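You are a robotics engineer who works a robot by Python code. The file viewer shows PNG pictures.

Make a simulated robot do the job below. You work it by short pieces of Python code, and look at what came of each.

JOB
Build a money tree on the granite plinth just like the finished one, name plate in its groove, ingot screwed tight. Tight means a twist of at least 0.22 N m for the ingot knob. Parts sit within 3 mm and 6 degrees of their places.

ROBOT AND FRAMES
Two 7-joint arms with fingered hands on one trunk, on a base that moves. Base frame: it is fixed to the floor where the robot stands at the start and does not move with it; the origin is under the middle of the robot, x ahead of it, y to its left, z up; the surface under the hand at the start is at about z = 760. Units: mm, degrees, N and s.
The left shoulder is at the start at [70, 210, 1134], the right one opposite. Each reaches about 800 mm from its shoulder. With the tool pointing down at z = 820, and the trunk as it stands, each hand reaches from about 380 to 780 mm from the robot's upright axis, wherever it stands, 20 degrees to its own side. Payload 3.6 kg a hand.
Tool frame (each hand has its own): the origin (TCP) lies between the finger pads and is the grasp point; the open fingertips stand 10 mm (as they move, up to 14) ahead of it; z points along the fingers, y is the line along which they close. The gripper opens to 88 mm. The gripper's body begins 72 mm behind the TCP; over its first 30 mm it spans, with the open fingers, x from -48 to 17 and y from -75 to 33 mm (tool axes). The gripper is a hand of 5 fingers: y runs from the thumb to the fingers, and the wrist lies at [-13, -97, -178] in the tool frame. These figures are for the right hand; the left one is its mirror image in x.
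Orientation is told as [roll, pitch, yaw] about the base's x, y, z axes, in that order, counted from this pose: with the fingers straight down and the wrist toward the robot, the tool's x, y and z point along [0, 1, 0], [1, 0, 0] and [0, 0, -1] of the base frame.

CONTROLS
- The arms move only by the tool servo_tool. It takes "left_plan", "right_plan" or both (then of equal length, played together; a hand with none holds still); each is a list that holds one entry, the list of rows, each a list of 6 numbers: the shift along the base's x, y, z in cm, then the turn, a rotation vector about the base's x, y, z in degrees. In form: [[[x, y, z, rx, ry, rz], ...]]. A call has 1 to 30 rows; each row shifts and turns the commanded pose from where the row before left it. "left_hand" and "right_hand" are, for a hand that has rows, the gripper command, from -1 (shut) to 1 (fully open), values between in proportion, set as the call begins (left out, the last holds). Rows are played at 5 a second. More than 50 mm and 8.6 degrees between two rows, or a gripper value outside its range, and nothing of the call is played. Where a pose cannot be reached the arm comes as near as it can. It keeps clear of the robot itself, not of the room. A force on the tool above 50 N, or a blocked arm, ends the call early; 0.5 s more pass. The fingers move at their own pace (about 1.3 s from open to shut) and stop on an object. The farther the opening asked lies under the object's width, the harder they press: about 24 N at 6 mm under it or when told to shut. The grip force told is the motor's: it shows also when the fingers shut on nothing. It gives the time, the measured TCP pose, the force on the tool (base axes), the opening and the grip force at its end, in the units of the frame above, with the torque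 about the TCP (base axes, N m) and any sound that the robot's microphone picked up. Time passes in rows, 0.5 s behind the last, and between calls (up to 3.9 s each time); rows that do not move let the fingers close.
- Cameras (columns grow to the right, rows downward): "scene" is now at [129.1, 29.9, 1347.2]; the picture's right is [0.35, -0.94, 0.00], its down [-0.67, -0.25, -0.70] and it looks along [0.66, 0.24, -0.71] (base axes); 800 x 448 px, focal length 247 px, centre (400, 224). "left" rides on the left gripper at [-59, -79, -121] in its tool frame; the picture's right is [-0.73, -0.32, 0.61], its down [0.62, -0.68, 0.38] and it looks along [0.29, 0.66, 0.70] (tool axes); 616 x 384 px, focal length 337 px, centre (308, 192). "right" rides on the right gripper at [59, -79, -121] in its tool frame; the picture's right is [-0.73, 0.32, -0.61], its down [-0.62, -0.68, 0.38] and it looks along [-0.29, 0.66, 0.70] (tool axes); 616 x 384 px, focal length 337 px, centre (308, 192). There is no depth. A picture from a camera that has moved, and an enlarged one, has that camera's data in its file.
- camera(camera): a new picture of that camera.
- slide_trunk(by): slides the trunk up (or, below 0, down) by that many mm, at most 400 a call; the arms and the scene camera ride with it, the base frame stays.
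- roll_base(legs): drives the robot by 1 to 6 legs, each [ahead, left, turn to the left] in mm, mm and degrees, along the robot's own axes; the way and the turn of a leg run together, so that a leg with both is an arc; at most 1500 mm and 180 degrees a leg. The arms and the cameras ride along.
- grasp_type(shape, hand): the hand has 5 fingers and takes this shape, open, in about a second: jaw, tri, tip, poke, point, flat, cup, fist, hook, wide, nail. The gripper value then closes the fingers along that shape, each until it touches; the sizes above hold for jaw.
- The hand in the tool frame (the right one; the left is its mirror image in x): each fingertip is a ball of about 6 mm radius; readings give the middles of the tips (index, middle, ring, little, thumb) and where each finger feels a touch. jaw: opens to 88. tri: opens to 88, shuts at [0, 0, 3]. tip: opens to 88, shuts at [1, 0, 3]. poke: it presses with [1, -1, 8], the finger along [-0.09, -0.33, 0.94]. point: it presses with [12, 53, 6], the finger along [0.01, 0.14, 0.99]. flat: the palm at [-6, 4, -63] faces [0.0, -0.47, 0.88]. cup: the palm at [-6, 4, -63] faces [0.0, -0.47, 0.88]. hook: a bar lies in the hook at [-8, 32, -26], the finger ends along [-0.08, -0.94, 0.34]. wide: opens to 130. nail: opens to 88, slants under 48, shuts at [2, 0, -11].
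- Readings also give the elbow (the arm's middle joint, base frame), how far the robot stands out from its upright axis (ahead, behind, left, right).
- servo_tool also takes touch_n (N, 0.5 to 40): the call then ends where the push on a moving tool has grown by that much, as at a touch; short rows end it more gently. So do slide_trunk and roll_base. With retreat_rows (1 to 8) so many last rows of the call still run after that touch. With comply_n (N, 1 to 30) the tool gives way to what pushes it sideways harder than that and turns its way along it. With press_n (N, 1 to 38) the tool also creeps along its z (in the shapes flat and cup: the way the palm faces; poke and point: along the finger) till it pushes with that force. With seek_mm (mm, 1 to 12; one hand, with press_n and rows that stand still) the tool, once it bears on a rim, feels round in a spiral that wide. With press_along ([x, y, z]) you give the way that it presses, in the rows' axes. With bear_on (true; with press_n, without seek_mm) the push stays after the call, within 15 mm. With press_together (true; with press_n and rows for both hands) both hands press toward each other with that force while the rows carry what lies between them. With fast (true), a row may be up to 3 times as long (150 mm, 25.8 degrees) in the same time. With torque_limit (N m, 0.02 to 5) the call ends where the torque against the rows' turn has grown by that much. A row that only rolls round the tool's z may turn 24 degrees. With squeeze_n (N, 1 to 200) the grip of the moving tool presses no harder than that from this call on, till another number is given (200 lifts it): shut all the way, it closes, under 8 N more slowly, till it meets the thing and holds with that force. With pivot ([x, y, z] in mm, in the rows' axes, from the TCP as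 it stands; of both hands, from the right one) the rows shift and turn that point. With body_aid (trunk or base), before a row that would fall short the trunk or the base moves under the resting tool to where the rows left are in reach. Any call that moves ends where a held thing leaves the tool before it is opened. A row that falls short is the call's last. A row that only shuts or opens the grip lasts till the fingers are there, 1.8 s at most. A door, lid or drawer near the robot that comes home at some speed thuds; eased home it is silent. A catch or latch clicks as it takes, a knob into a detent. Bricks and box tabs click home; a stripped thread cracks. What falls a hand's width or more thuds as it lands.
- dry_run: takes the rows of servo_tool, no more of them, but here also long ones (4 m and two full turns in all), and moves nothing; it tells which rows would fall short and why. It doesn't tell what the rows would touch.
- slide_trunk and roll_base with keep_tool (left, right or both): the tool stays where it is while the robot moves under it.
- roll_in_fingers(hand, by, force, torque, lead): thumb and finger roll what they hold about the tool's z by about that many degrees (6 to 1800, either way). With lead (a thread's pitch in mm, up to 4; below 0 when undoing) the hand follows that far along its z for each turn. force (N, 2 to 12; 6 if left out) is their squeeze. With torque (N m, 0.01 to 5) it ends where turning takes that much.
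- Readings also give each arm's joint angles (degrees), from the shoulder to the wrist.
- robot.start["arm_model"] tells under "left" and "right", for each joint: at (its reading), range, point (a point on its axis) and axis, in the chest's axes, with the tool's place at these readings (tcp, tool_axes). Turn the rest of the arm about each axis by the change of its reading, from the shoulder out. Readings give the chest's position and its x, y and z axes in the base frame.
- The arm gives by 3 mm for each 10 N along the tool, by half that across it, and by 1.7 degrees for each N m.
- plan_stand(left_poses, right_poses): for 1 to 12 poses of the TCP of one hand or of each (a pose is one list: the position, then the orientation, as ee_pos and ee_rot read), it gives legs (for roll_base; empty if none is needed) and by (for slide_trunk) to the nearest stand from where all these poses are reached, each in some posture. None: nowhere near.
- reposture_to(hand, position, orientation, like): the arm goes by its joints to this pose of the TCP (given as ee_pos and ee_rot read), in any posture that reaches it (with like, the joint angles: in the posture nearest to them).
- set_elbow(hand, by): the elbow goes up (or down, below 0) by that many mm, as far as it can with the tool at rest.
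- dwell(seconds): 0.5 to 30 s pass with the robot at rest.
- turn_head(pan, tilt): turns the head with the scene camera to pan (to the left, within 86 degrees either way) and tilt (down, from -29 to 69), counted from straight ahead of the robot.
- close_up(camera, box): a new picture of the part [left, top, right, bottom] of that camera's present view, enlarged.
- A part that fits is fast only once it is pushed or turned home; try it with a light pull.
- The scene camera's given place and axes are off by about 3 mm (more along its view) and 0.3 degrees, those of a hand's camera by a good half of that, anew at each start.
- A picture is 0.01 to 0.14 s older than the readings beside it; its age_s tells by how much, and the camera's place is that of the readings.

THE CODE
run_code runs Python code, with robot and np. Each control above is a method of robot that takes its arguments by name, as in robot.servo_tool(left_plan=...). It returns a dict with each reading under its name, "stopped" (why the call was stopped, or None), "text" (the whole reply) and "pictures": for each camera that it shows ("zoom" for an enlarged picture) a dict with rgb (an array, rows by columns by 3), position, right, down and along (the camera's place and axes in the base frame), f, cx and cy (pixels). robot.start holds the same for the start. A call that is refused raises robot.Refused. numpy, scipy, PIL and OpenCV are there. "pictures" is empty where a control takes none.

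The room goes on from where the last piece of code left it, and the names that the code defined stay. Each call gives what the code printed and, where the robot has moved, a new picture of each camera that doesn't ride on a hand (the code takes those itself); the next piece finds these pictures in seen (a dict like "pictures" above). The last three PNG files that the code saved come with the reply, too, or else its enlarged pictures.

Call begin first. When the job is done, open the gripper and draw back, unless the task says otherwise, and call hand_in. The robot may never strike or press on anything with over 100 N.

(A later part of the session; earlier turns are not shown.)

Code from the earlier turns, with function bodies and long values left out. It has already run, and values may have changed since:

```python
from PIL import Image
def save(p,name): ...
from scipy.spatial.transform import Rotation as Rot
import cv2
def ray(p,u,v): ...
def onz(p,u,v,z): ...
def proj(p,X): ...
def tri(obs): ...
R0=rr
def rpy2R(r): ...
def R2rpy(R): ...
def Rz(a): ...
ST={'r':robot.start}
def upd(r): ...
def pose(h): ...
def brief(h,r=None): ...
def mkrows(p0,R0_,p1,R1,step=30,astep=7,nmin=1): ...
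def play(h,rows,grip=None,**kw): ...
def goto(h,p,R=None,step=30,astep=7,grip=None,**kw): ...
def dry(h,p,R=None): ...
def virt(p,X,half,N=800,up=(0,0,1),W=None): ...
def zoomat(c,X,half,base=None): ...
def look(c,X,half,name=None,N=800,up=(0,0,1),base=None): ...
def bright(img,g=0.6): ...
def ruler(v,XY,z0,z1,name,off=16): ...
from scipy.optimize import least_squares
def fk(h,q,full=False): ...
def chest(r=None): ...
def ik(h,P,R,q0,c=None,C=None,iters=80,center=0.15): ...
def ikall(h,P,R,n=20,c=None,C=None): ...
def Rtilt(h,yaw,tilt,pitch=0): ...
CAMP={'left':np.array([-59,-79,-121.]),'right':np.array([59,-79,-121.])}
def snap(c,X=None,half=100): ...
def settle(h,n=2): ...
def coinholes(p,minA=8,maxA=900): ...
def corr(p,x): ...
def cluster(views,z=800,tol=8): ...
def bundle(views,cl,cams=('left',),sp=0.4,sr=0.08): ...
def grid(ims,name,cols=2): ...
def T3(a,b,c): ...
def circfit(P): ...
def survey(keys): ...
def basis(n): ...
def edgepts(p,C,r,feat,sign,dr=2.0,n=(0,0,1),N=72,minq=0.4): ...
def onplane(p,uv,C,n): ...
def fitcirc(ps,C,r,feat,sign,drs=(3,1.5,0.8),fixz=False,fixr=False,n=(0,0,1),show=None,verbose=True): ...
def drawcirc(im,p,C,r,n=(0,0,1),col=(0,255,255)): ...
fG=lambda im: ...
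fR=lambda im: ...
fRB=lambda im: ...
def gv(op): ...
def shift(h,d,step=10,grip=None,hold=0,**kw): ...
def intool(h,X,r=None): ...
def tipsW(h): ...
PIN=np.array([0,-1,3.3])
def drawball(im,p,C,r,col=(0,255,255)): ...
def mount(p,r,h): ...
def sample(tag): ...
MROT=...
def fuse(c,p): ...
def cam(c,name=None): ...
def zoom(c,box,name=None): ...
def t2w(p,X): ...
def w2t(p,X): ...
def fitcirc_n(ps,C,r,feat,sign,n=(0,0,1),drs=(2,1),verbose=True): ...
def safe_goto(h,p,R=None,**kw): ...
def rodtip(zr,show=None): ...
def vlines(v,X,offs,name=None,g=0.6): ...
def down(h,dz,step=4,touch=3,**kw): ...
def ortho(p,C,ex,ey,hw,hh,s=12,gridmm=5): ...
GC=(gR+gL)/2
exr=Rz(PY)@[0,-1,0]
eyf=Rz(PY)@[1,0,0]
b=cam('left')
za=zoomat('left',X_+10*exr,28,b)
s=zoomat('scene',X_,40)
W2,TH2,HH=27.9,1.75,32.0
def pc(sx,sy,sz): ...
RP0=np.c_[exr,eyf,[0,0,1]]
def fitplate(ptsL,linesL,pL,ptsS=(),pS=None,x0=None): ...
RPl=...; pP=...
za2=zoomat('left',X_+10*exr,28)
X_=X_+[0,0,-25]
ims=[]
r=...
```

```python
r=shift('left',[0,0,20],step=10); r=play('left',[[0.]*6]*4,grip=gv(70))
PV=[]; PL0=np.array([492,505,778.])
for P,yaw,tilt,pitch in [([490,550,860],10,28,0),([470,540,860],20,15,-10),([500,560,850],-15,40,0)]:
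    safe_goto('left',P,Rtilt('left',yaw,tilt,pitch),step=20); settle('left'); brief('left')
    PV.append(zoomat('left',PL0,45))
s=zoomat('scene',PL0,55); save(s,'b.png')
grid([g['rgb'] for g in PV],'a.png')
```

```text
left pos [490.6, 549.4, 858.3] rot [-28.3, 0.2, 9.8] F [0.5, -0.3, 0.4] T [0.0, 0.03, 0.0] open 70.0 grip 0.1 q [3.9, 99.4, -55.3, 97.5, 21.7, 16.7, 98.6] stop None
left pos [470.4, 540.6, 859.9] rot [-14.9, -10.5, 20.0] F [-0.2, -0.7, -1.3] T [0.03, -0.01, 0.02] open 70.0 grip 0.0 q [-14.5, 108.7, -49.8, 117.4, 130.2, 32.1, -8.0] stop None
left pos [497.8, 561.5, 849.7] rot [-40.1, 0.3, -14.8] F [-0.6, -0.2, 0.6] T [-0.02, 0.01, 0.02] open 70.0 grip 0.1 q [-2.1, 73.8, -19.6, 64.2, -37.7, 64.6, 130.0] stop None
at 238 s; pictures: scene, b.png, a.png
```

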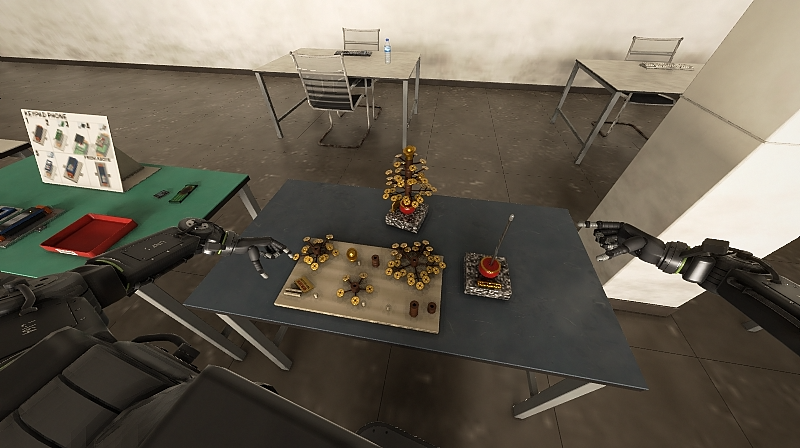

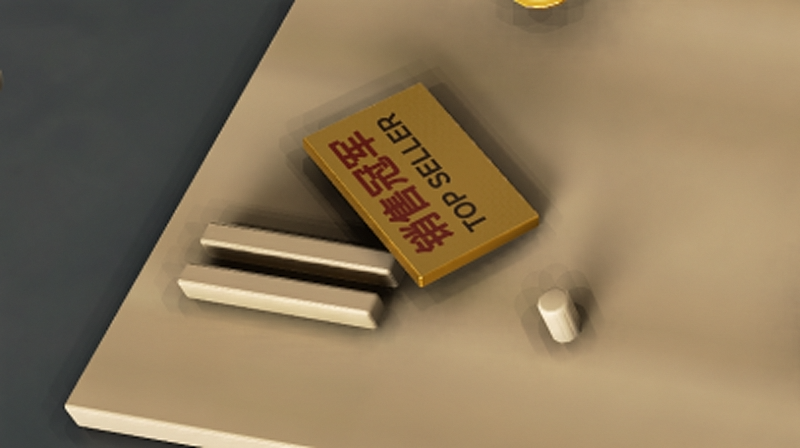

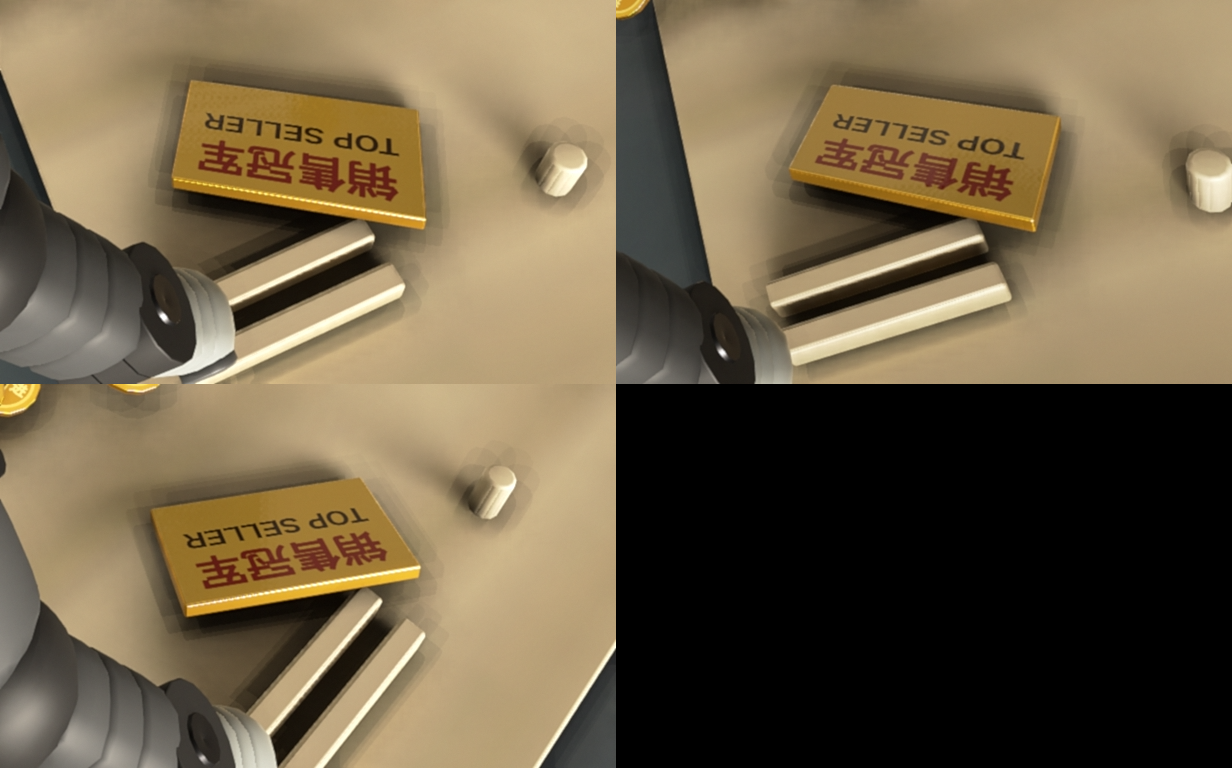

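```python
def T(a,b,c): return tri([(PV[0],*a),(PV[1],b[0]-616,b[1]),(PV[2],c[0],c[1]-384)])
K={}
K['BR']=T((191,80),(832,85),(152,508)); K['BL']=T((419,110),(1060,116),(360,478)); K['TR']=T((173,178),(790,169),(187,606)); K['TL']=T((426,218),(1035,220),(420,566))
K['rackB_r']=T((360,220),(974,218),(368,589)); K['rackF_r']=T((404,287),(1009,283),(425,634)); K['peg']=T((570,154),(1213,162),(502,477))
for k,v in K.items(): print(k,v)
for g in PV[:2]: pass
print('rack L',onz(PV[1],767-616,287,778),onz(PV[1],790-616,347,778))
ex_=K['TR'][0]+K['BR'][0]-K['TL'][0]-K['BL'][0]; ez_=K['TR'][0]+K['TL'][0]-K['BR'][0]-K['BL'][0]
print(np.linalg.norm(ex_)/2,np.linalg.norm(ez_)/2,ex_/np.linalg.norm(ex_),ez_/np.linalg.norm(ez_))
```

```text
BR (array([528.27, 522.92, 775.65]), [0.15, 0.4, 0.44])
BL (array([506.32, 471.85, 774.74]), [0.28, 0.65, 0.71])
TR (array([500.66, 534.92, 783.35]), [0.04, 0.64, 0.63])
TL (array([478.7 , 483.91, 783.04]), [0.17, 0.4, 0.54])
rackB_r (array([482.49, 496.23, 779.62]), [0.46, 0.89, 0.89])
rackF_r (array([467.82, 492.8 , 778.27]), [0.42, 1.03, 0.63])
peg (array([484.08, 449.22, 784.7 ]), [0.37, 0.59, 0.95])
rack L [475.07 544.63 778.  ] [460.99 540.4  778.  ]
55.56533615816886 31.16384821135115 [0.4  0.92 0.01] [-0.89  0.39  0.26]
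at 238 s; pictures: none, as the robot has not moved
```

```python
ex_/=np.linalg.norm(ex_); ez_-=ex_*(ez_@ex_); ez_/=np.linalg.norm(ez_); ey_=np.cross(ez_,ex_)   # ey_: to the plate's back
Ptop=(K['TR'][0]+K['TL'][0])/2+1.75*ey_
Gp=Ptop-10*ez_; yawp=np.degrees(np.arctan2(ex_[1],ex_[0])); elev=np.degrees(np.arcsin(ez_[2])); print(Gp,yawp,elev,ey_)
T0=42; T1=T0-(90-elev); print(T1)
def pathik(h,way,q0,n=8,c=None,C=None):
    q=np.array(q0,float); worst=(999,None); out=[]
    for (P0,a0),(P1,a1) in zip(way[:-1],way[1:]):
        for t in np.linspace(0,1,n+1)[1:]:
            P=np.array(P0)*(1-t)+np.array(P1)*t; a=np.array(a0)*(1-t)+np.array(a1)*t
            q,e,m,pts=ik(h,P,Rtilt(h,*a),q,c,C,iters=30)
            if e>2: m=-e
            if m<worst[0]: worst=(round(m),P,a,np.round(q))
        out.append((np.round(q).astype(int).tolist(),np.round(pts[3]).tolist()))
    return worst,out
way=[(Gp,(yawp,T0)),(Gp+[0,0,45],(yawp,T0)),([520,450,850],(20,10)),([570,250,870],(-40,T1)),([640,10,860],(-79.6,T1)),([671,-3,822],(-79.6,T1))]
for o in ikall('left',Gp,Rtilt('left',yawp,T0),16):
    print(np.round(o[0]),round(o[1]),o[2]); w,out=pathik('left',way,o[0]); print('   ',w); print('   ',out[-1])
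print('end'); 
for o in ikall('left',[671,-3,822],Rtilt('left',-79.6,T1),16): print(np.round(o[0]),round(o[1]),o[2])
```

```text
[498.16 505.81 778.94] 66.72630648511964 14.876363341575077 [-0.23  0.11 -0.97]
-33.12363665842493
[-22.   2.  33. 111.  19. -40.  50.] 25 [ 90.64 317.92 914.  ]
    (8, array([563.75, 275.  , 867.5 ]), array([-32.5 , -27.73]), array([ 37.,  55., -68., 128.,  10., -73.,  33.]))
    ([49, 12, -76, 80, 28, -43, -17], [419.0, 326.0, 1013.0])
[-32.  69. -18. 111. -25. -46. 164.] 8 [ 142.68  571.44 1090.11]
    (8, array([563.75, 275.  , 867.5 ]), array([-32.5 , -27.73]), array([ 37.,  55., -68., 128.,  10., -73.,  33.]))
    ([49, 12, -76, 80, 28, -43, -17], [419.0, 326.0, 1013.0])
[-37.  56.  -4. 111. 160.  41. -34.] 4 [ 100.83  542.05 1050.99]
    (-325, array([532.5, 400. , 855. ]), array([ 5.  , -0.78]), array([  25.,   81.,  -56.,  134.,  164.,   60., -106.]))
    ([99, -12, -147, 81, 164, 24, -75], [479.0, 209.0, 1230.0])
[ -22.    3.   33.  111. -161.   40. -130.] 3 [ 89.56 319.65 914.52]
    (-62, array([570., 250., 870.]), array([-40.  , -33.12]), array([  76.,   51., -114.,  128., -164.,   69., -128.]))
    ([79, 8, -119, 80, -156, 28, -149], [481.0, 309.0, 1133.0])
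[  42.   81. -106.  111.  -27.  -56. -171.] 1 [ 228.34  587.27 1144.32]
    (-779, array([671.,  -3., 822.]), array([-79.6 , -33.12]), array([ -66.,  147.,    9.,  105.,  -46.,  -67., -172.]))
    ([-66, 147, 9, 105, -46, -67, -172], [432.0, 452.0, 1286.0])
end
[ 55.  13. -84.  80.  29. -40.  -9.] 36 [ 435.51  330.97 1035.84]
[ 36.   6. -55.  80.  24. -50. -37.] 29 [375.56 296.64 966.63]
[  79.    8. -119.   80. -156.   28. -149.] 8 [ 481.14  308.91 1133.29]
[  34.    4.  -51.   80. -157.   51.  140.] 7 [368.21 289.72 960.79]
at 238 s; pictures: none, as the robot has not moved
```

```python
Rq=Rtilt('left',yawp,T0); Pq=Gp-Rq@PIN
safe_goto('left',[505,510,860],Rtilt('left',20,35)); brief('left'); print(ST['r']['left_elbow'])
print(dry('left',Pq+[0,0,50],Rq)['text'])
safe_goto('left',Pq+[0,0,50],Rq,grip=gv(70)); settle('left'); brief('left'); print(ST['r']['left_elbow'])
print(dry('left',Pq,Rq)['text'])
b=cam('left','a.png')
```

```text
left pos [505.7, 509.2, 861.5] rot [-34.6, 0.0, 19.6] F [-0.2, 0.6, -0.2] T [0.0, -0.02, -0.02] open 70.0 grip 0.0 q [7.4, 98.6, -58.4, 106.2, 70.2, 10.4, 59.8] stop None
[191.7, 598.2, 1228.5]
every row is in reach
left fingertips at the last pose, as now bent (base frame): [[515.0, 544.0, 828.0], [466.0, 517.0, 855.0], [451.0, 520.0, 852.0], [441.0, 523.0, 850.0], [482.0, 468.0, 830.0]]
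left pos [497.0, 508.0, 831.4] rot [-41.9, -0.1, 67.0] F [0.1, 0.2, 0.3] T [0.03, 0.02, 0.02] open 70.0 grip 0.1 q [4.4, 87.9, -62.0, 119.6, 158.1, 54.4, 0.7] stop None
[197.6, 596.8, 1178.9]
every row is in reach
left fingertips at the last pose, as now bent (base frame): [[515.0, 543.0, 778.0], [466.0, 517.0, 805.0], [451.0, 520.0, 802.0], [441.0, 523.0, 799.0], [481.0, 468.0, 780.0]]
at 243 s; pictures: scene, a.png
```

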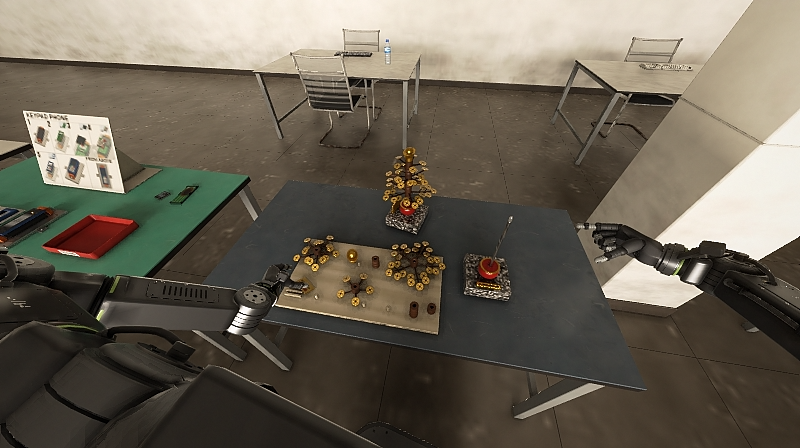

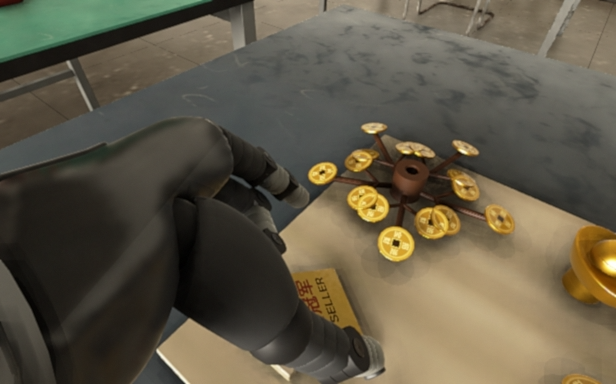

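```python
Pu=Pq+[20,0,130]
safe_goto('left',Pu,Rq); brief('left')
for o in ikall('left',Pu,Rq,16): print(np.round(o[0]),round(o[1]),o[2])
def dryway(h,way):
    p0,R0_=pose(h); rows=[]
    for P,R in way:
        rows+=mkrows(p0,R0_,P,R,90,20); p0,R0_=np.array(P,float),R
    print(len(rows)); return robot.dry_run(**{h+'_plan':[rows]})['text']
```

```text
left pos [514.2, 505.7, 910.1] rot [-42.4, 0.0, 66.7] F [0.1, -0.3, 0.2] T [0.03, 0.01, 0.0] open 70.0 grip 0.2 q [-40.4, 122.6, -24.2, 130.1, 163.9, 59.2, 29.1] stop None
[-29.  29.  28. 130.  16. -60.  84.] 14 [ 76.84 449.99 964.94]
[  62.   98. -104.  130.   -4.  -51.  164.] 8 [ 161.59  596.54 1208.22]
[ 96.  -5. 135. 130. -12. -79. -72.] 2 [ 486.96  282.41 1221.36]
[ -26.   24.   29.  130. -163.   61. -102.] 1 [ 83.29 428.67 949.53]
at 244 s; pictures: scene
```

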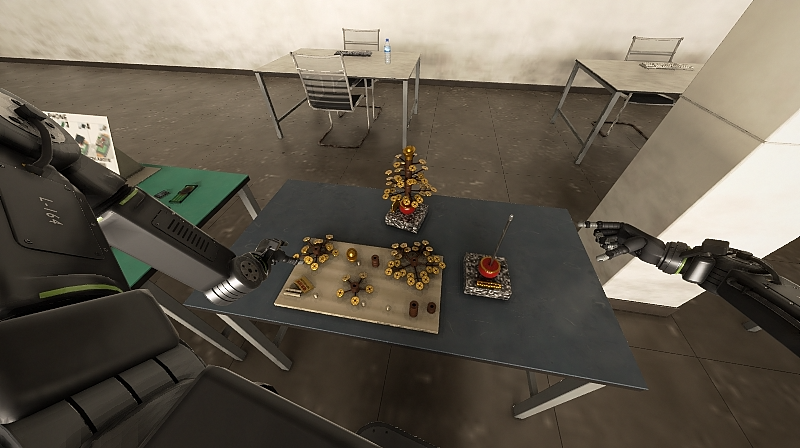

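```python
R_=Rtilt('left',35,30); Pu=np.array([560,480,980.])
safe_goto('left',Pu,R_); brief('left')
q=ik('left',Pu,R_,[-10,50,0,125,20,-60,80])[0]; print(q)
r=upd(robot.reposture_to(hand='left',position=list(Pu),orientation=list(map(float,R2rpy(R_))),like=list(map(float,q)))); brief('left'); print(r['left_elbow'])
W=[(Pq+[0,0,50],Rq),(Pq,Rq)]+[(np.array(P,float),Rtilt('left',*a)) for P,a in way[1:]]
print(dryway('left',W))
```

```text
left pos [562.0, 481.6, 981.2] rot [-29.8, 0.0, 34.9] F [0.5, -0.9, -0.8] T [0.0, 0.04, 0.01] open 70.0 grip 0.0 q [-25.7, 135.7, -27.8, 122.9, 144.8, 24.5, 28.4] stop None
[-27.83  61.1   27.88 122.93  51.14 -57.18  65.46]
left pos [560.1, 480.0, 980.0] rot [-29.7, 0.2, 35.0] F [0.7, -0.8, 0.6] T [0.0, -0.01, 0.0] open 70.0 grip 0.1 q [-28.6, 61.8, 28.9, 123.5, 51.6, -57.6, 66.1] stop None
[139.3, 567.4, 1087.2]
15
every row is in reach
left fingertips at the last pose, as now bent (base frame): [[680.0, -43.0, 819.0], [656.0, -3.0, 859.0], [662.0, 2.0, 873.0], [667.0, 3.0, 882.0], [664.0, 39.0, 820.0]]
at 249 s; pictures: scene
```

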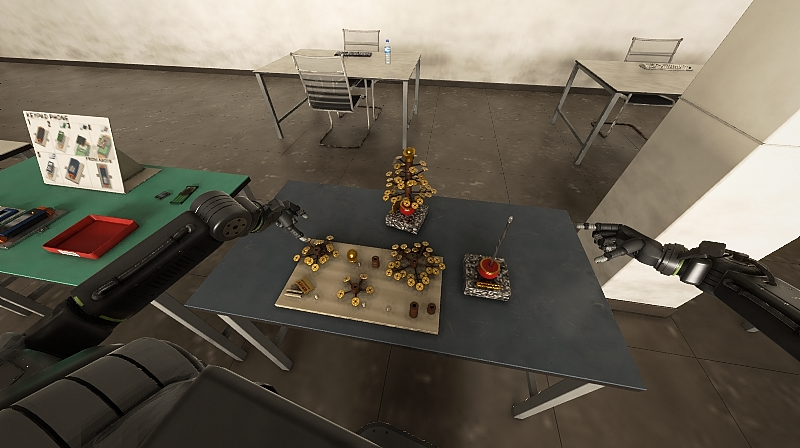

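```python
safe_goto('left',Pq+[0,0,60],Rq,step=20); brief('left'); print(ST['r']['left_elbow'])
safe_goto('left',Pq+[0,0,15],Rq,step=8,touch_n=5); settle('left'); brief('left'); print(ST['r']['left_elbow'],ST['r']['left_fingertips'])
def drawplate(im,p,P,R,col=(0,255,255)):
    for a,b_ in [((-1,-1,0),(1,-1,0)),((1,-1,0),(1,-1,1)),((1,-1,1),(-1,-1,1)),((-1,-1,1),(-1,-1,0)),((-1,1,0),(1,1,0)),((1,1,0),(1,1,1)),((-1,1,1),(-1,1,0))]:
        uv=proj(p,np.array([P+R@pc(*a),P+R@pc(*b_)]))-.5
        cv2.polylines(im,[np.round(uv*16).astype(np.int32)],False,col,1,cv2.LINE_AA,4)
RPl=np.c_[ex_,ey_,ez_]
z=zoomat('left',Gp,40); im=bright(z['rgb']).copy(); drawplate(im,z,Ptop,RPl); Image.fromarray(im).save('a.png')
s=zoomat('scene',Gp,55); save(s,'b.png')
```

```text
left pos [496.8, 505.3, 841.9] rot [-42.2, -0.2, 66.6] F [0.7, 0.0, -0.3] T [0.0, 0.02, -0.04] open 70.0 grip 0.1 q [-32.7, 21.9, 24.3, 121.2, 10.6, -44.5, 81.3] stop None
[51.0, 418.2, 962.2]
left pos [496.9, 511.3, 797.7] rot [-42.2, -0.2, 66.6] F [1.0, -0.2, 0.0] T [0.01, 0.01, -0.02] open 70.0 grip 0.1 q [-31.2, 20.0, 21.6, 112.7, 8.2, -36.5, 80.5] stop None
[55.8, 405.7, 954.9] [[0.1, 41.4, 3.5], [8.0, -2.5, -39.1], [20.7, -6.2, -46.3], [30.1, -7.0, -51.8], [-0.3, -41.4, 1.6]]
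at 254 s; pictures: scene, a.png, b.png
```

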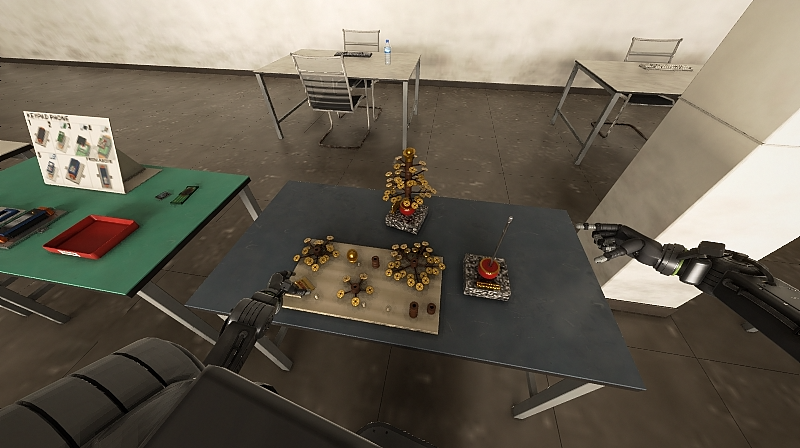

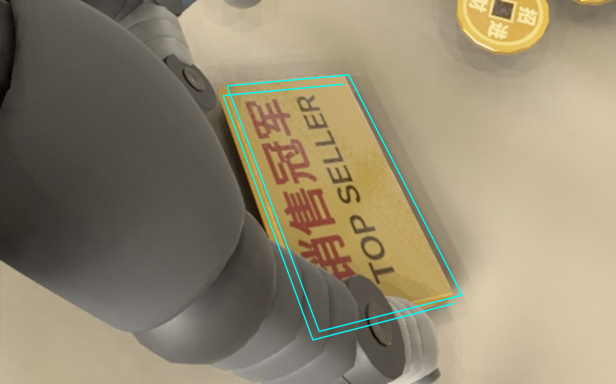

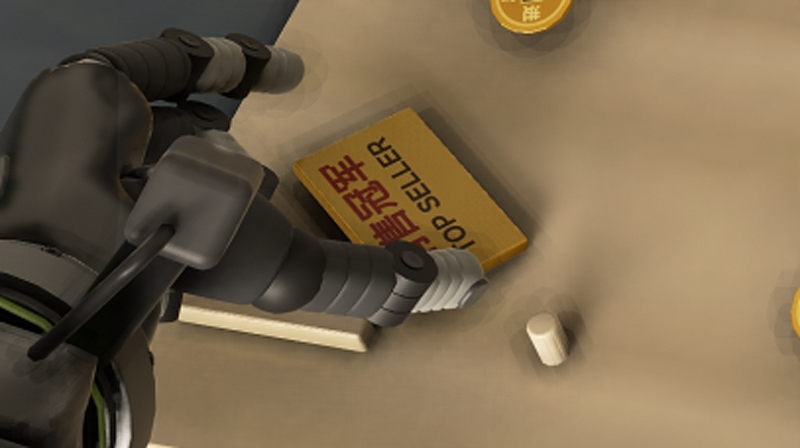

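```python
d=Gp+0.8*ez_-t2w(z,[0,-0.7,3.0]); print(d)
shift('left',[d[0],d[1],0]); st=down('left',-d[2],step=2,touch=3)
z=zoomat('left',Gp,40); im=bright(z['rgb']).copy(); drawplate(im,z,Ptop,RPl); Image.fromarray(im).save('a.png')
T_=t2w(z,z['tips']); print((T_-Ptop)@RPl)
s=zoomat('scene',Gp,45); save(s,'b.png')
```

```text
[ -1.43  -2.4  -15.69]
left [495.1, 506.7, 781.4] [-42.2, -0.2, 66.6] F [0.34, -0.01, 0.11] open 70.0 q [-30.6, 18.5, 20.8, 110.1, 7.0, -33.9, 80.0] None
[[ 40.71   0.49 -10.09]
 [ -2.91 -16.3   30.15]
 [ -6.6   -9.58  43.12]
 [ -7.38  -4.68  52.84]
 [-42.07  -1.39  -8.35]]
at 257 s; pictures: scene, a.png, b.png
```

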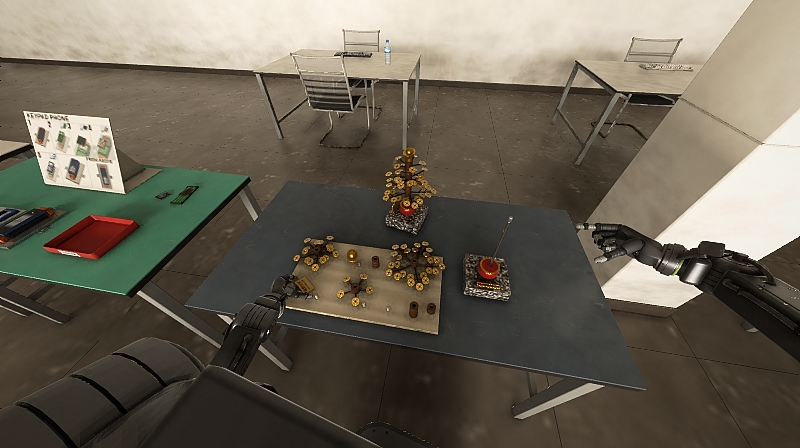

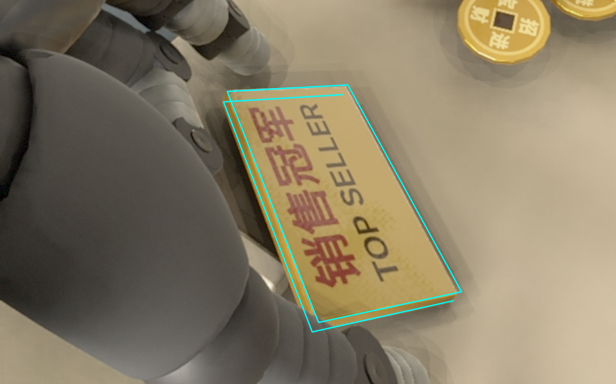

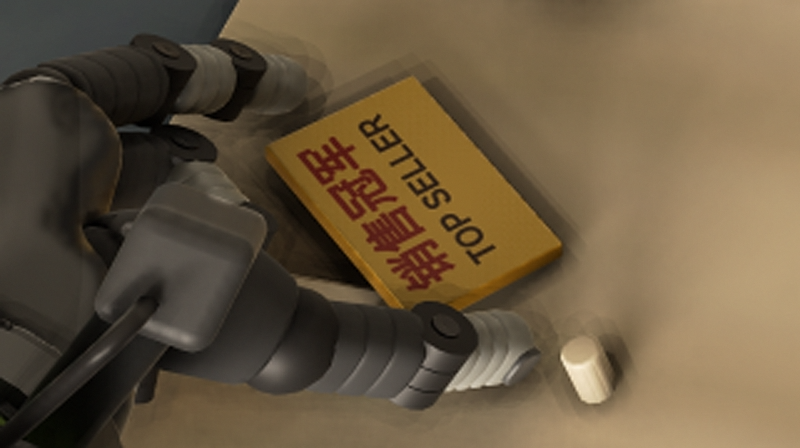

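```python
down('left',0.8,step=1,touch=3)
r=play('left',[[0.]*6]*8,grip=-1,squeeze_n=9); brief('left'); print(r['left_mean force'],r['left_fingertips'],r.get('left_touch'))
z=zoomat('left',Gp,40); im=bright(z['rgb']).copy(); drawplate(im,z,Ptop,RPl); Image.fromarray(im).save('a.png')
T_=t2w(z,z['tips']); print((T_-Ptop)@RPl)
s=zoomat('scene',Gp,45); save(s,'b.png')
```

```text
left [496.1, 507.3, 780.5] [-42.2, -0.2, 66.6] F [-0.21, -0.1, -0.34] open 70.0 q [-30.5, 18.5, 20.8, 109.9, 6.9, -33.8, 79.9] None
left pos [495.9, 507.3, 780.5] rot [-42.2, -0.2, 66.6] F [0.3, 0.3, 0.7] T [-0.03, 0.0, -0.04] open 52.1 grip 8.6 q [-30.5, 18.5, 20.8, 109.9, 7.0, -33.9, 79.9] stop None
[-0.05, -0.18, 0.3] [[0.0, 32.1, 4.3], [7.6, -3.6, -46.9], [21.4, -5.8, -52.6], [30.1, -6.8, -57.0], [-0.1, -32.7, 3.1]] [[0.8, 27.8, 4.0], None, None, None, [-0.2, -28.3, 2.8]]
[[ 32.05   1.69 -10.61]
 [ -3.29 -20.03  36.65]
 [ -5.49 -11.56  48.95]
 [ -6.49  -6.66  57.37]
 [-32.74   0.49  -9.37]]
at 261 s; pictures: scene, a.png, b.png
```

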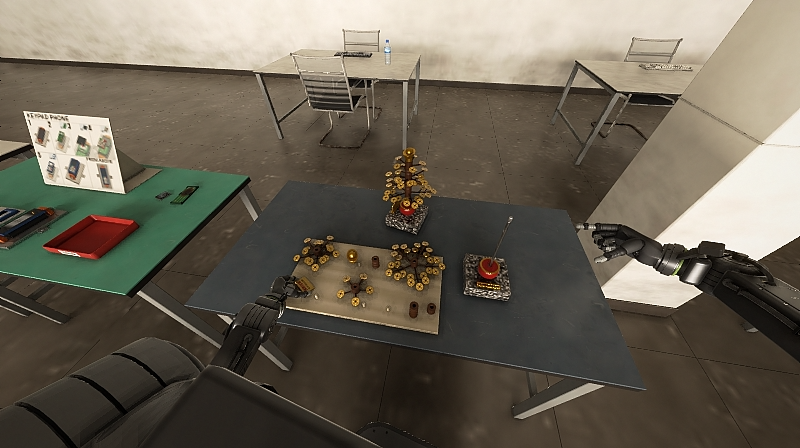

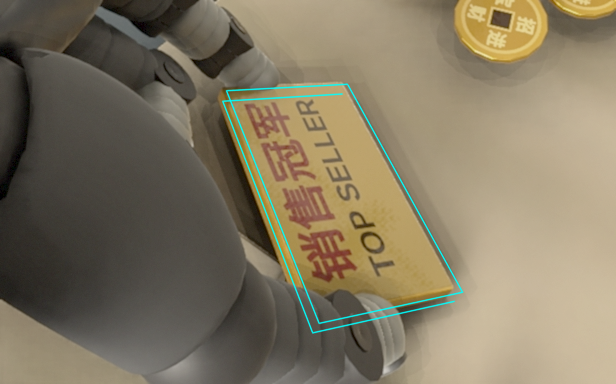

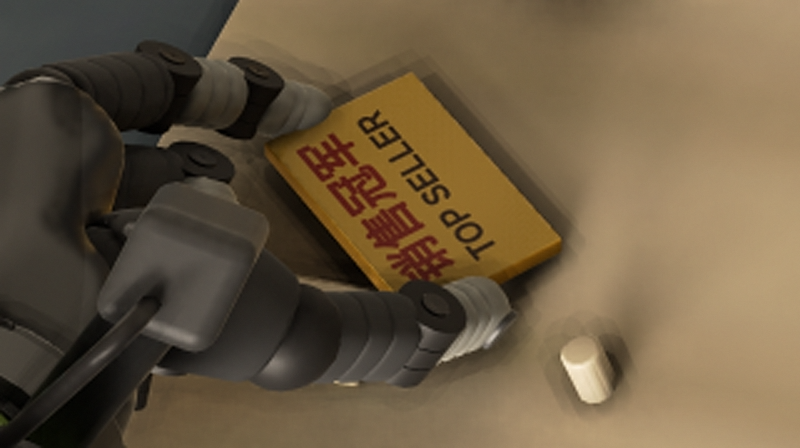

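```python
r=shift('left',[0,0,6],step=1.5,hold=2); brief('left'); ims=[]
for i in range(4):
    r=upd(robot.dwell(seconds=2)); print(r['left_mean force'],r['left_fingertips'][0],r['left_fingertips'][4],r.get('left_touch'))
    ims.append(zoomat('left',Gp+[0,0,6],35)['rgb'])
grid(ims,'a.png')
```

```text
left pos [495.1, 507.9, 786.5] rot [-42.2, -0.2, 66.6] F [-0.4, -0.7, -0.9] T [0.0, 0.02, 0.02] open 52.1 grip 9.0 q [-30.9, 18.9, 21.2, 111.0, 7.5, -34.7, 79.9] stop None
[0.28, -0.08, -0.5] [0.0, 32.1, 4.3] [-0.4, -32.2, 2.5] [[0.4, 28.1, 3.8], None, None, None, [-0.2, -28.1, 3.0]]
[-0.09, -0.01, -0.5] [0.0, 32.1, 4.3] [-0.4, -32.2, 2.5] [[-0.4, 28.6, 3.3], None, None, None, [-0.1, -28.3, 3.6]]
[-0.06, -0.09, -0.66] [0.0, 32.1, 4.3] [-0.4, -32.2, 2.5] [[-0.2, 27.7, 4.3], None, None, None, [0.6, -28.1, 3.2]]
[0.0, -0.18, -0.64] [0.0, 32.1, 4.3] [0.1, -31.9, 2.4] [[0.3, 28.1, 3.3], None, None, None, [-0.1, -27.8, 1.9]]
at 270 s; pictures: scene, a.png
```

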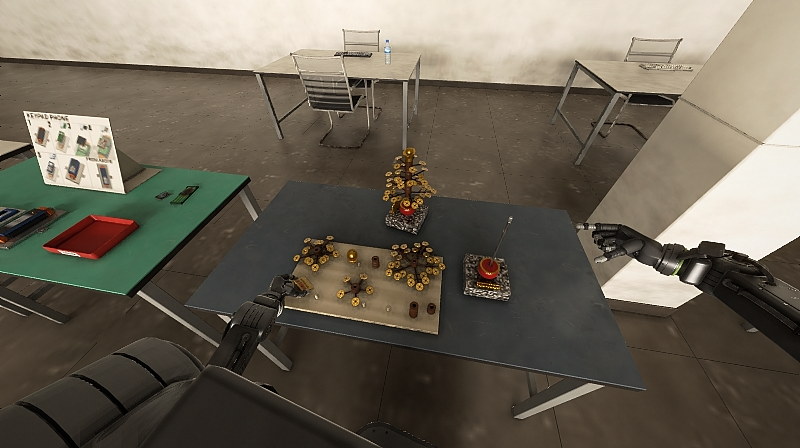

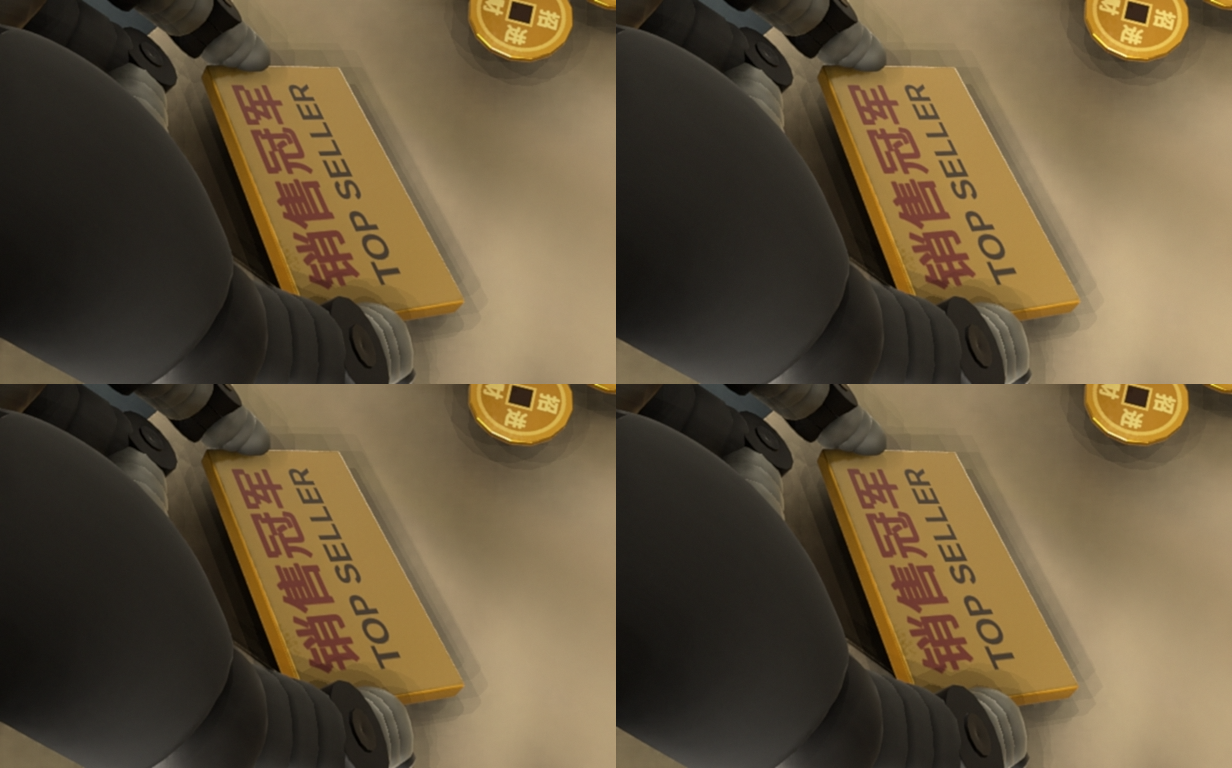

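```python
shift('left',[0,0,38],step=6)
for P,a in [([520,450,845],(20,10)),([570,250,865],(-40,T1)),([635,10,855],(-79.6,T1))]:
    r=safe_goto('left',P,Rtilt('left',*a),step=14,astep=4); brief('left'); print(r.get('left_touch'),r['left_elbow'])
    assert r['left_opening']>48
settle('left'); b=cam('left','a.png'); z=zoomat('left',t2w(b,[0,0,3])+[0,0,-6],32,b); save(z,'b.png')
```

```text
left pos [519.4, 451.6, 844.7] rot [-10.2, 0.0, 20.1] F [-0.4, -0.4, -0.5] T [-0.01, -0.01, -0.01] open 50.8 grip 9.2 q [-26.1, 60.1, 4.1, 120.7, 30.3, -52.8, 57.3] stop None
[[-0.1, 27.9, 3.3], None, None, None, [-0.2, -28.5, 2.3]] [139.8, 558.6, 1065.9]
left pos [571.5, 249.0, 867.7] rot [33.3, -0.2, -39.8] F [0.2, 0.6, -1.3] T [0.0, 0.01, 0.02] open 50.9 grip 8.7 q [16.6, 42.2, -46.8, 125.9, 1.9, -72.5, 9.2] stop None
[[-0.1, 27.9, 2.6], None, None, None, [-0.5, -27.9, 2.3]] [270.8, 480.5, 989.8]
left pos [634.3, 11.1, 852.9] rot [33.2, 0.0, -79.6] F [0.3, 0.3, -1.1] T [-0.01, 0.01, -0.02] open 50.8 grip 9.5 q [39.2, 14.9, -63.9, 94.2, 23.1, -53.8, -22.7] stop None
[[-0.3, 28.2, 2.9], None, None, None, [-0.4, -27.7, 3.2]] [383.3, 344.9, 986.8]
at 285 s; pictures: scene, a.png, b.png
```

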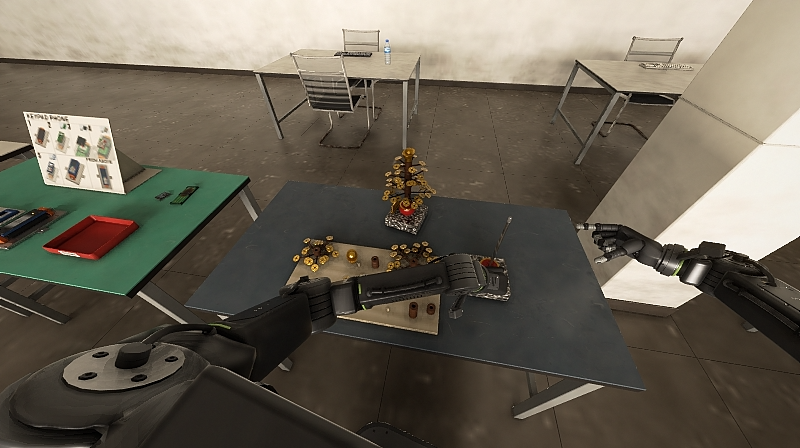

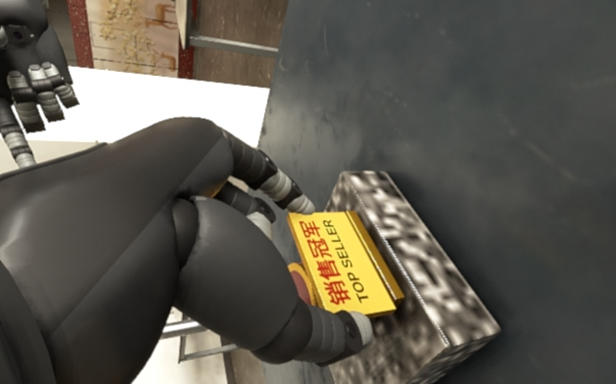

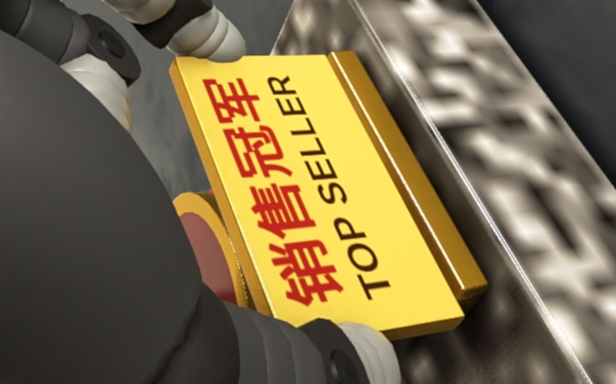

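```python
MR_R=mount(R0,robot.start,'right')[1]
def campose(h,cp,rpy,targets):
    R=rpy2R(rpy); P=np.array(cp,float)-R@CAMP[h]; C=R@(MR_R if h=='right' else MROT['left'])
    pp=dict(position=np.array(cp,float),right=C[:,0],down=C[:,1],along=C[:,2],f=337,cx=308,cy=192)
    return P,R,proj(pp,targets)
for cp,rpy in [([718,-262,940],[65,0,22]),([718,-262,940],[72,0,25]),([718,-262,930],[75,5,22]),([718,-262,930],[80,10,22])]:
    P,R,uv=campose('right',cp,rpy,[GC,GC+[0,0,30]]); print(rpy,P,uv.round().tolist(),dry('right',P,R)['text'][:330]); print(ik('right',P,R,ST['r']['right_joint angles'])[:3])
```

```text
[65, 0, 22] [ 759.51 -153.85  835.39] [[97.0, 308.0], [63.0, 283.0]] right hand would fall short: row 3, 4, 5 (row 3: the arm is stretched; short by 34.0 mm and 2.0 degrees; the last pose is in reach with the trunk moved by -200.0 mm; with body_aid the robot looks for a place from which the rows are in reach)
right fingertips at the last pose, as now bent (base frame): [[805.0, -134.0, 834.0], [7
(array([ 60.37,  28.65, -90.62,  20.72,  -7.84,  71.38, 138.07]), np.float64(72.11403367847022), np.float64(9.615273826442518))
[72, 0, 25] [ 748.67 -140.84  846.5 ] [[155.0, 315.0], [124.0, 293.0]] right hand would fall short: row 3, 4, 5 (row 3: joint 6 at its end (1 is at the shoulder); short by 34.0 mm and 2.0 degrees; the last pose is in reach with the trunk moved by -250.0 mm; with body_aid the robot looks for a place from which the rows are in reach)
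right fingertips at the last pose, as now bent (base frame): [[793.
(array([ 59.69,  28.1 , -90.16,  20.72,  -5.36,  72.76, 140.29]), np.float64(82.05467500753196), np.float64(8.238917528674065))
[75, 5, 22] [ 745.77 -141.19  835.14] [[153.0, 318.0], [118.0, 299.0]] right hand would fall short: row 3, 4, 5 (row 3: joint 6 at its end (1 is at the shoulder); short by 32.0 mm and 2.0 degrees; the last pose is in reach with the trunk moved by -200.0 mm; with body_aid the robot looks for a place from which the rows are in reach)
right fingertips at the last pose, as now bent (base frame): [[791.
(array([ 58.42,  28.09, -90.7 ,  20.72,  -4.24,  72.54, 145.17]), np.float64(77.90954244869765), np.float64(8.4635595878772))
[80, 10, 22] [ 736.6  -137.02  838.37] [[184.0, 317.0], [149.0, 302.0]] right hand would fall short: row 3, 4, 5 (row 3: joint 6 at its end (1 is at the shoulder); short by 28.0 mm and 2.0 degrees; the last pose is in reach with the trunk moved by -200.0 mm; with body_aid the robot looks for a place from which the rows are in reach)
right fingertips at the last pose, as now bent (base frame): [[782.
(array([ 57.96,  28.02, -91.59,  20.72,  -2.92,  72.74, 151.25]), np.float64(75.04625358777305), np.float64(8.255238431230936))
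at 285 s; pictures: scene
```

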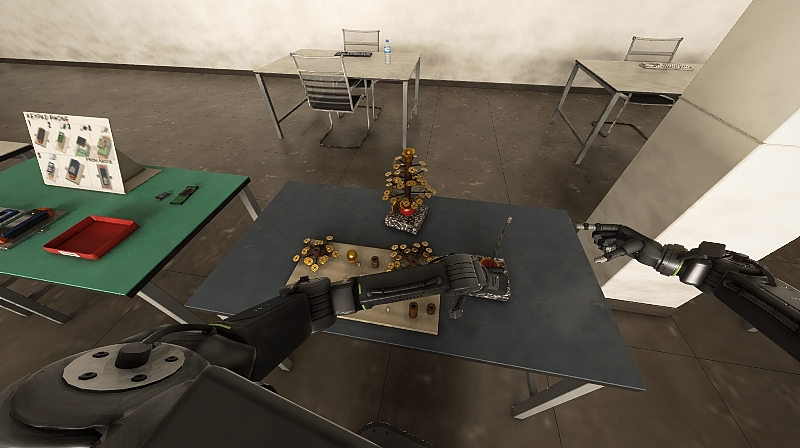

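```python
res_=[]
q0=ST['r']['right_joint angles']
for D,el in ((200,25),(210,35),(230,30)):
  cp=GC+exr*D*np.cos(np.radians(el))+[0,0,D*np.sin(np.radians(el))+10]
  for ro in (25,40,55):
    for pi in (0,15,30):
      for ya in (10,25,40):
        P,R,uv=campose('right',cp,[ro,pi,ya],[GC,GC+[0,0,30]])
        if not(40<uv[0,0]<210 and 60<uv[0,1]<320 and uv[1,0]>20): continue
        q,e,m,pts=ik('right',P,R,q0,iters=30)
        if e<1: res_.append((round(m),D,el,ro,pi,ya,P.round().tolist(),uv[0].round().tolist(),q.round().tolist()))
for x in sorted(res_,reverse=True)[:12]: print(x)
```

```text
(2, 210, 35, 55, 30, 10, [700.0, -107.0, 797.0], [110.0, 251.0], [64.0, 23.0, -109.0, 23.0, -17.0, 59.0, 170.0])
at 285 s; pictures: none, as the robot has not moved
```

```python
r=upd(robot.slide_trunk(by=-90,keep_tool='left')); brief('left'); brief('right'); print(r['left_elbow'],r['chest position'],r.get('left_touch'))
res_=[]
q0=ST['r']['right_joint angles']
for D,el,hd in ((230,25,0),(230,25,-10),(230,25,-20)):
  cp=GC+Rz(hd)@exr*D*np.cos(np.radians(el))+[0,0,D*np.sin(np.radians(el))+10]
  for ro in (45,60,75):
    for pi in (-10,5,20):
      for ya in (0,12,25):
        P,R,uv=campose('right',cp,[ro,pi,ya],[GC,GC+[0,0,30]])
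        if not(40<uv[0,0]<210 and 60<uv[0,1]<320 and uv[1,0]>20): continue
        q,e,m,pts=ik('right',P,R,q0,iters=30)
        if e<1: res_.append((round(m),D,el,hd,ro,pi,ya,P.round().tolist(),uv[0].round().tolist(),q.round().tolist()))
for x in sorted(res_,reverse=True)[:16]: print(x)
```

```text
left pos [634.2, 10.0, 854.1] rot [33.2, -0.1, -79.6] F [-0.1, -0.4, -1.3] T [0.02, 0.02, 0.01] open 51.4 grip 8.9 q [46.9, 15.4, -61.3, 103.2, 29.3, -66.0, -20.2] stop None
right pos [718.1, -166.8, 917.5] rot [72.1, -0.2, 13.8] F [-0.7, -0.8, 0.2] T [0.01, -0.03, 0.0] open 87.7 grip 0.1 q [72.2, 50.6, -92.2, 54.8, -4.9, 58.2, 154.2] stop None
[412.9, 347.4, 932.3] [113.8, 78.7, 1126.8] [[-0.2, 27.5, 2.8], None, None, None, [0.3, -27.5, 3.3]]
(40, 230, 25, -20, 60, -10, 12, [715.0, -115.0, 819.0], [112.0, 282.0], [62.0, 46.0, -91.0, 60.0, -0.0, 41.0, 130.0])
(36, 230, 25, -20, 45, -10, 25, [708.0, -127.0, 803.0], [109.0, 183.0], [67.0, 45.0, -95.0, 57.0, -15.0, 45.0, 130.0])
(28, 230, 25, -20, 75, 5, 12, [684.0, -95.0, 820.0], [204.0, 273.0], [64.0, 47.0, -98.0, 62.0, 7.0, 46.0, 144.0])
(27, 230, 25, -20, 60, 5, 25, [667.0, -112.0, 797.0], [186.0, 173.0], [69.0, 44.0, -102.0, 56.0, -10.0, 54.0, 145.0])
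(27, 230, 25, -20, 60, 5, 12, [688.0, -121.0, 797.0], [124.0, 224.0], [69.0, 48.0, -104.0, 64.0, -4.0, 40.0, 145.0])
(27, 230, 25, -20, 45, 5, 25, [679.0, -141.0, 781.0], [119.0, 114.0], [73.0, 45.0, -106.0, 58.0, -22.0, 47.0, 145.0])
(25, 230, 25, -20, 60, -10, 25, [692.0, -100.0, 819.0], [185.0, 237.0], [64.0, 42.0, -92.0, 52.0, -6.0, 56.0, 131.0])
(24, 230, 25, -10, 60, 5, 12, [724.0, -124.0, 797.0], [74.0, 273.0], [68.0, 40.0, -102.0, 48.0, -5.0, 47.0, 148.0])
(19, 230, 25, -20, 75, 20, 0, [680.0, -107.0, 805.0], [166.0, 286.0], [72.0, 51.0, -111.0, 74.0, 16.0, 31.0, 153.0])
(17, 230, 25, -10, 60, 5, 25, [703.0, -114.0, 797.0], [139.0, 211.0], [67.0, 34.0, -99.0, 36.0, -12.0, 64.0, 145.0])
(14, 230, 25, -20, 75, 20, 12, [658.0, -100.0, 805.0], [195.0, 221.0], [72.0, 49.0, -112.0, 68.0, 6.0, 43.0, 158.0])
(13, 230, 25, -10, 60, 20, 25, [673.0, -128.0, 783.0], [134.0, 153.0], [72.0, 36.0, -109.0, 42.0, -15.0, 64.0, 159.0])
(13, 230, 25, -10, 60, -10, 25, [729.0, -103.0, 819.0], [130.0, 270.0], [64.0, 29.0, -90.0, 27.0, -8.0, 68.0, 132.0])
(13, 230, 25, -20, 60, 20, 25, [637.0, -125.0, 783.0], [173.0, 108.0], [75.0, 45.0, -113.0, 60.0, -14.0, 55.0, 159.0])
(13, 230, 25, -20, 60, 20, 0, [672.0, -134.0, 783.0], [79.0, 231.0], [81.0, 51.0, -123.0, 74.0, 4.0, 28.0, 159.0])
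(11, 230, 25, -10, 75, 20, 25, [669.0, -101.0, 805.0], [203.0, 206.0], [69.0, 37.0, -108.0, 44.0, -3.0, 66.0, 161.0])
at 287 s; pictures: scene
```

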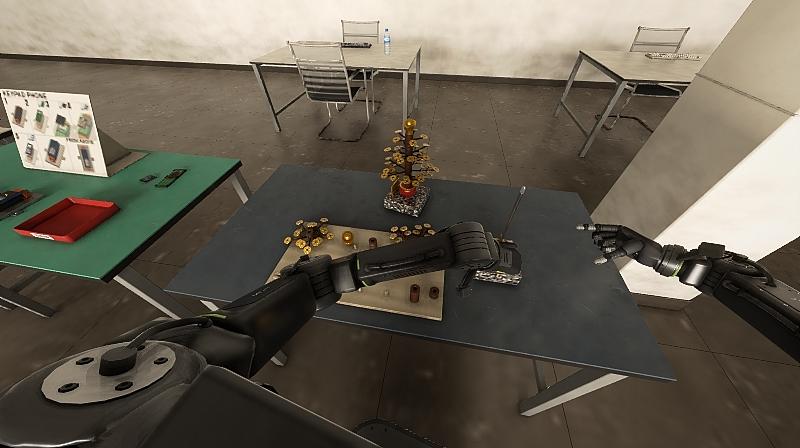

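```python
safe_goto('right',[725,-150,845],[65,-3,18],step=15); settle('right'); brief('right')
b=cam('left'); z=zoomat('left',t2w(b,[0,0,3])+[0,0,-6],32,b)
# first guess: pinch 10 mm under the top edge
bot=t2w(z,[0,0,3])+[0,0,-21.5]; d=GC+[0,0,9]-bot; print(d)
shift('left',[d[0],d[1],0],step=6,touch_n=4); down('left',-d[2],step=4,touch=3)
b=cam('left'); zL=zoomat('left',GC+[0,0,16],36,b); save(zL,'a.png')
zR=zoomat('right',GC+[0,0,16],36); save(zR,'b.png')
vr=virt(zR,GC+[0,0,16],36,800); save(vr,'c.png')
```

```text
right pos [727.0, -150.2, 844.8] rot [65.1, -3.1, 18.0] F [-0.3, -0.8, 0.1] T [0.02, -0.02, 0.03] open 87.7 grip 0.0 q [66.5, 39.1, -91.4, 37.7, -6.9, 64.1, 142.7] stop None
[ 35.24 -13.43 -12.14]
left [669.8, -4.1, 840.8] [33.2, -0.1, -79.6] F [0.08, -0.14, -0.41] open 50.7 q [49.2, 11.5, -61.4, 92.2, 31.3, -60.6, -24.3] None
at 292 s; pictures: scene, a.png, b.png, c.png
```

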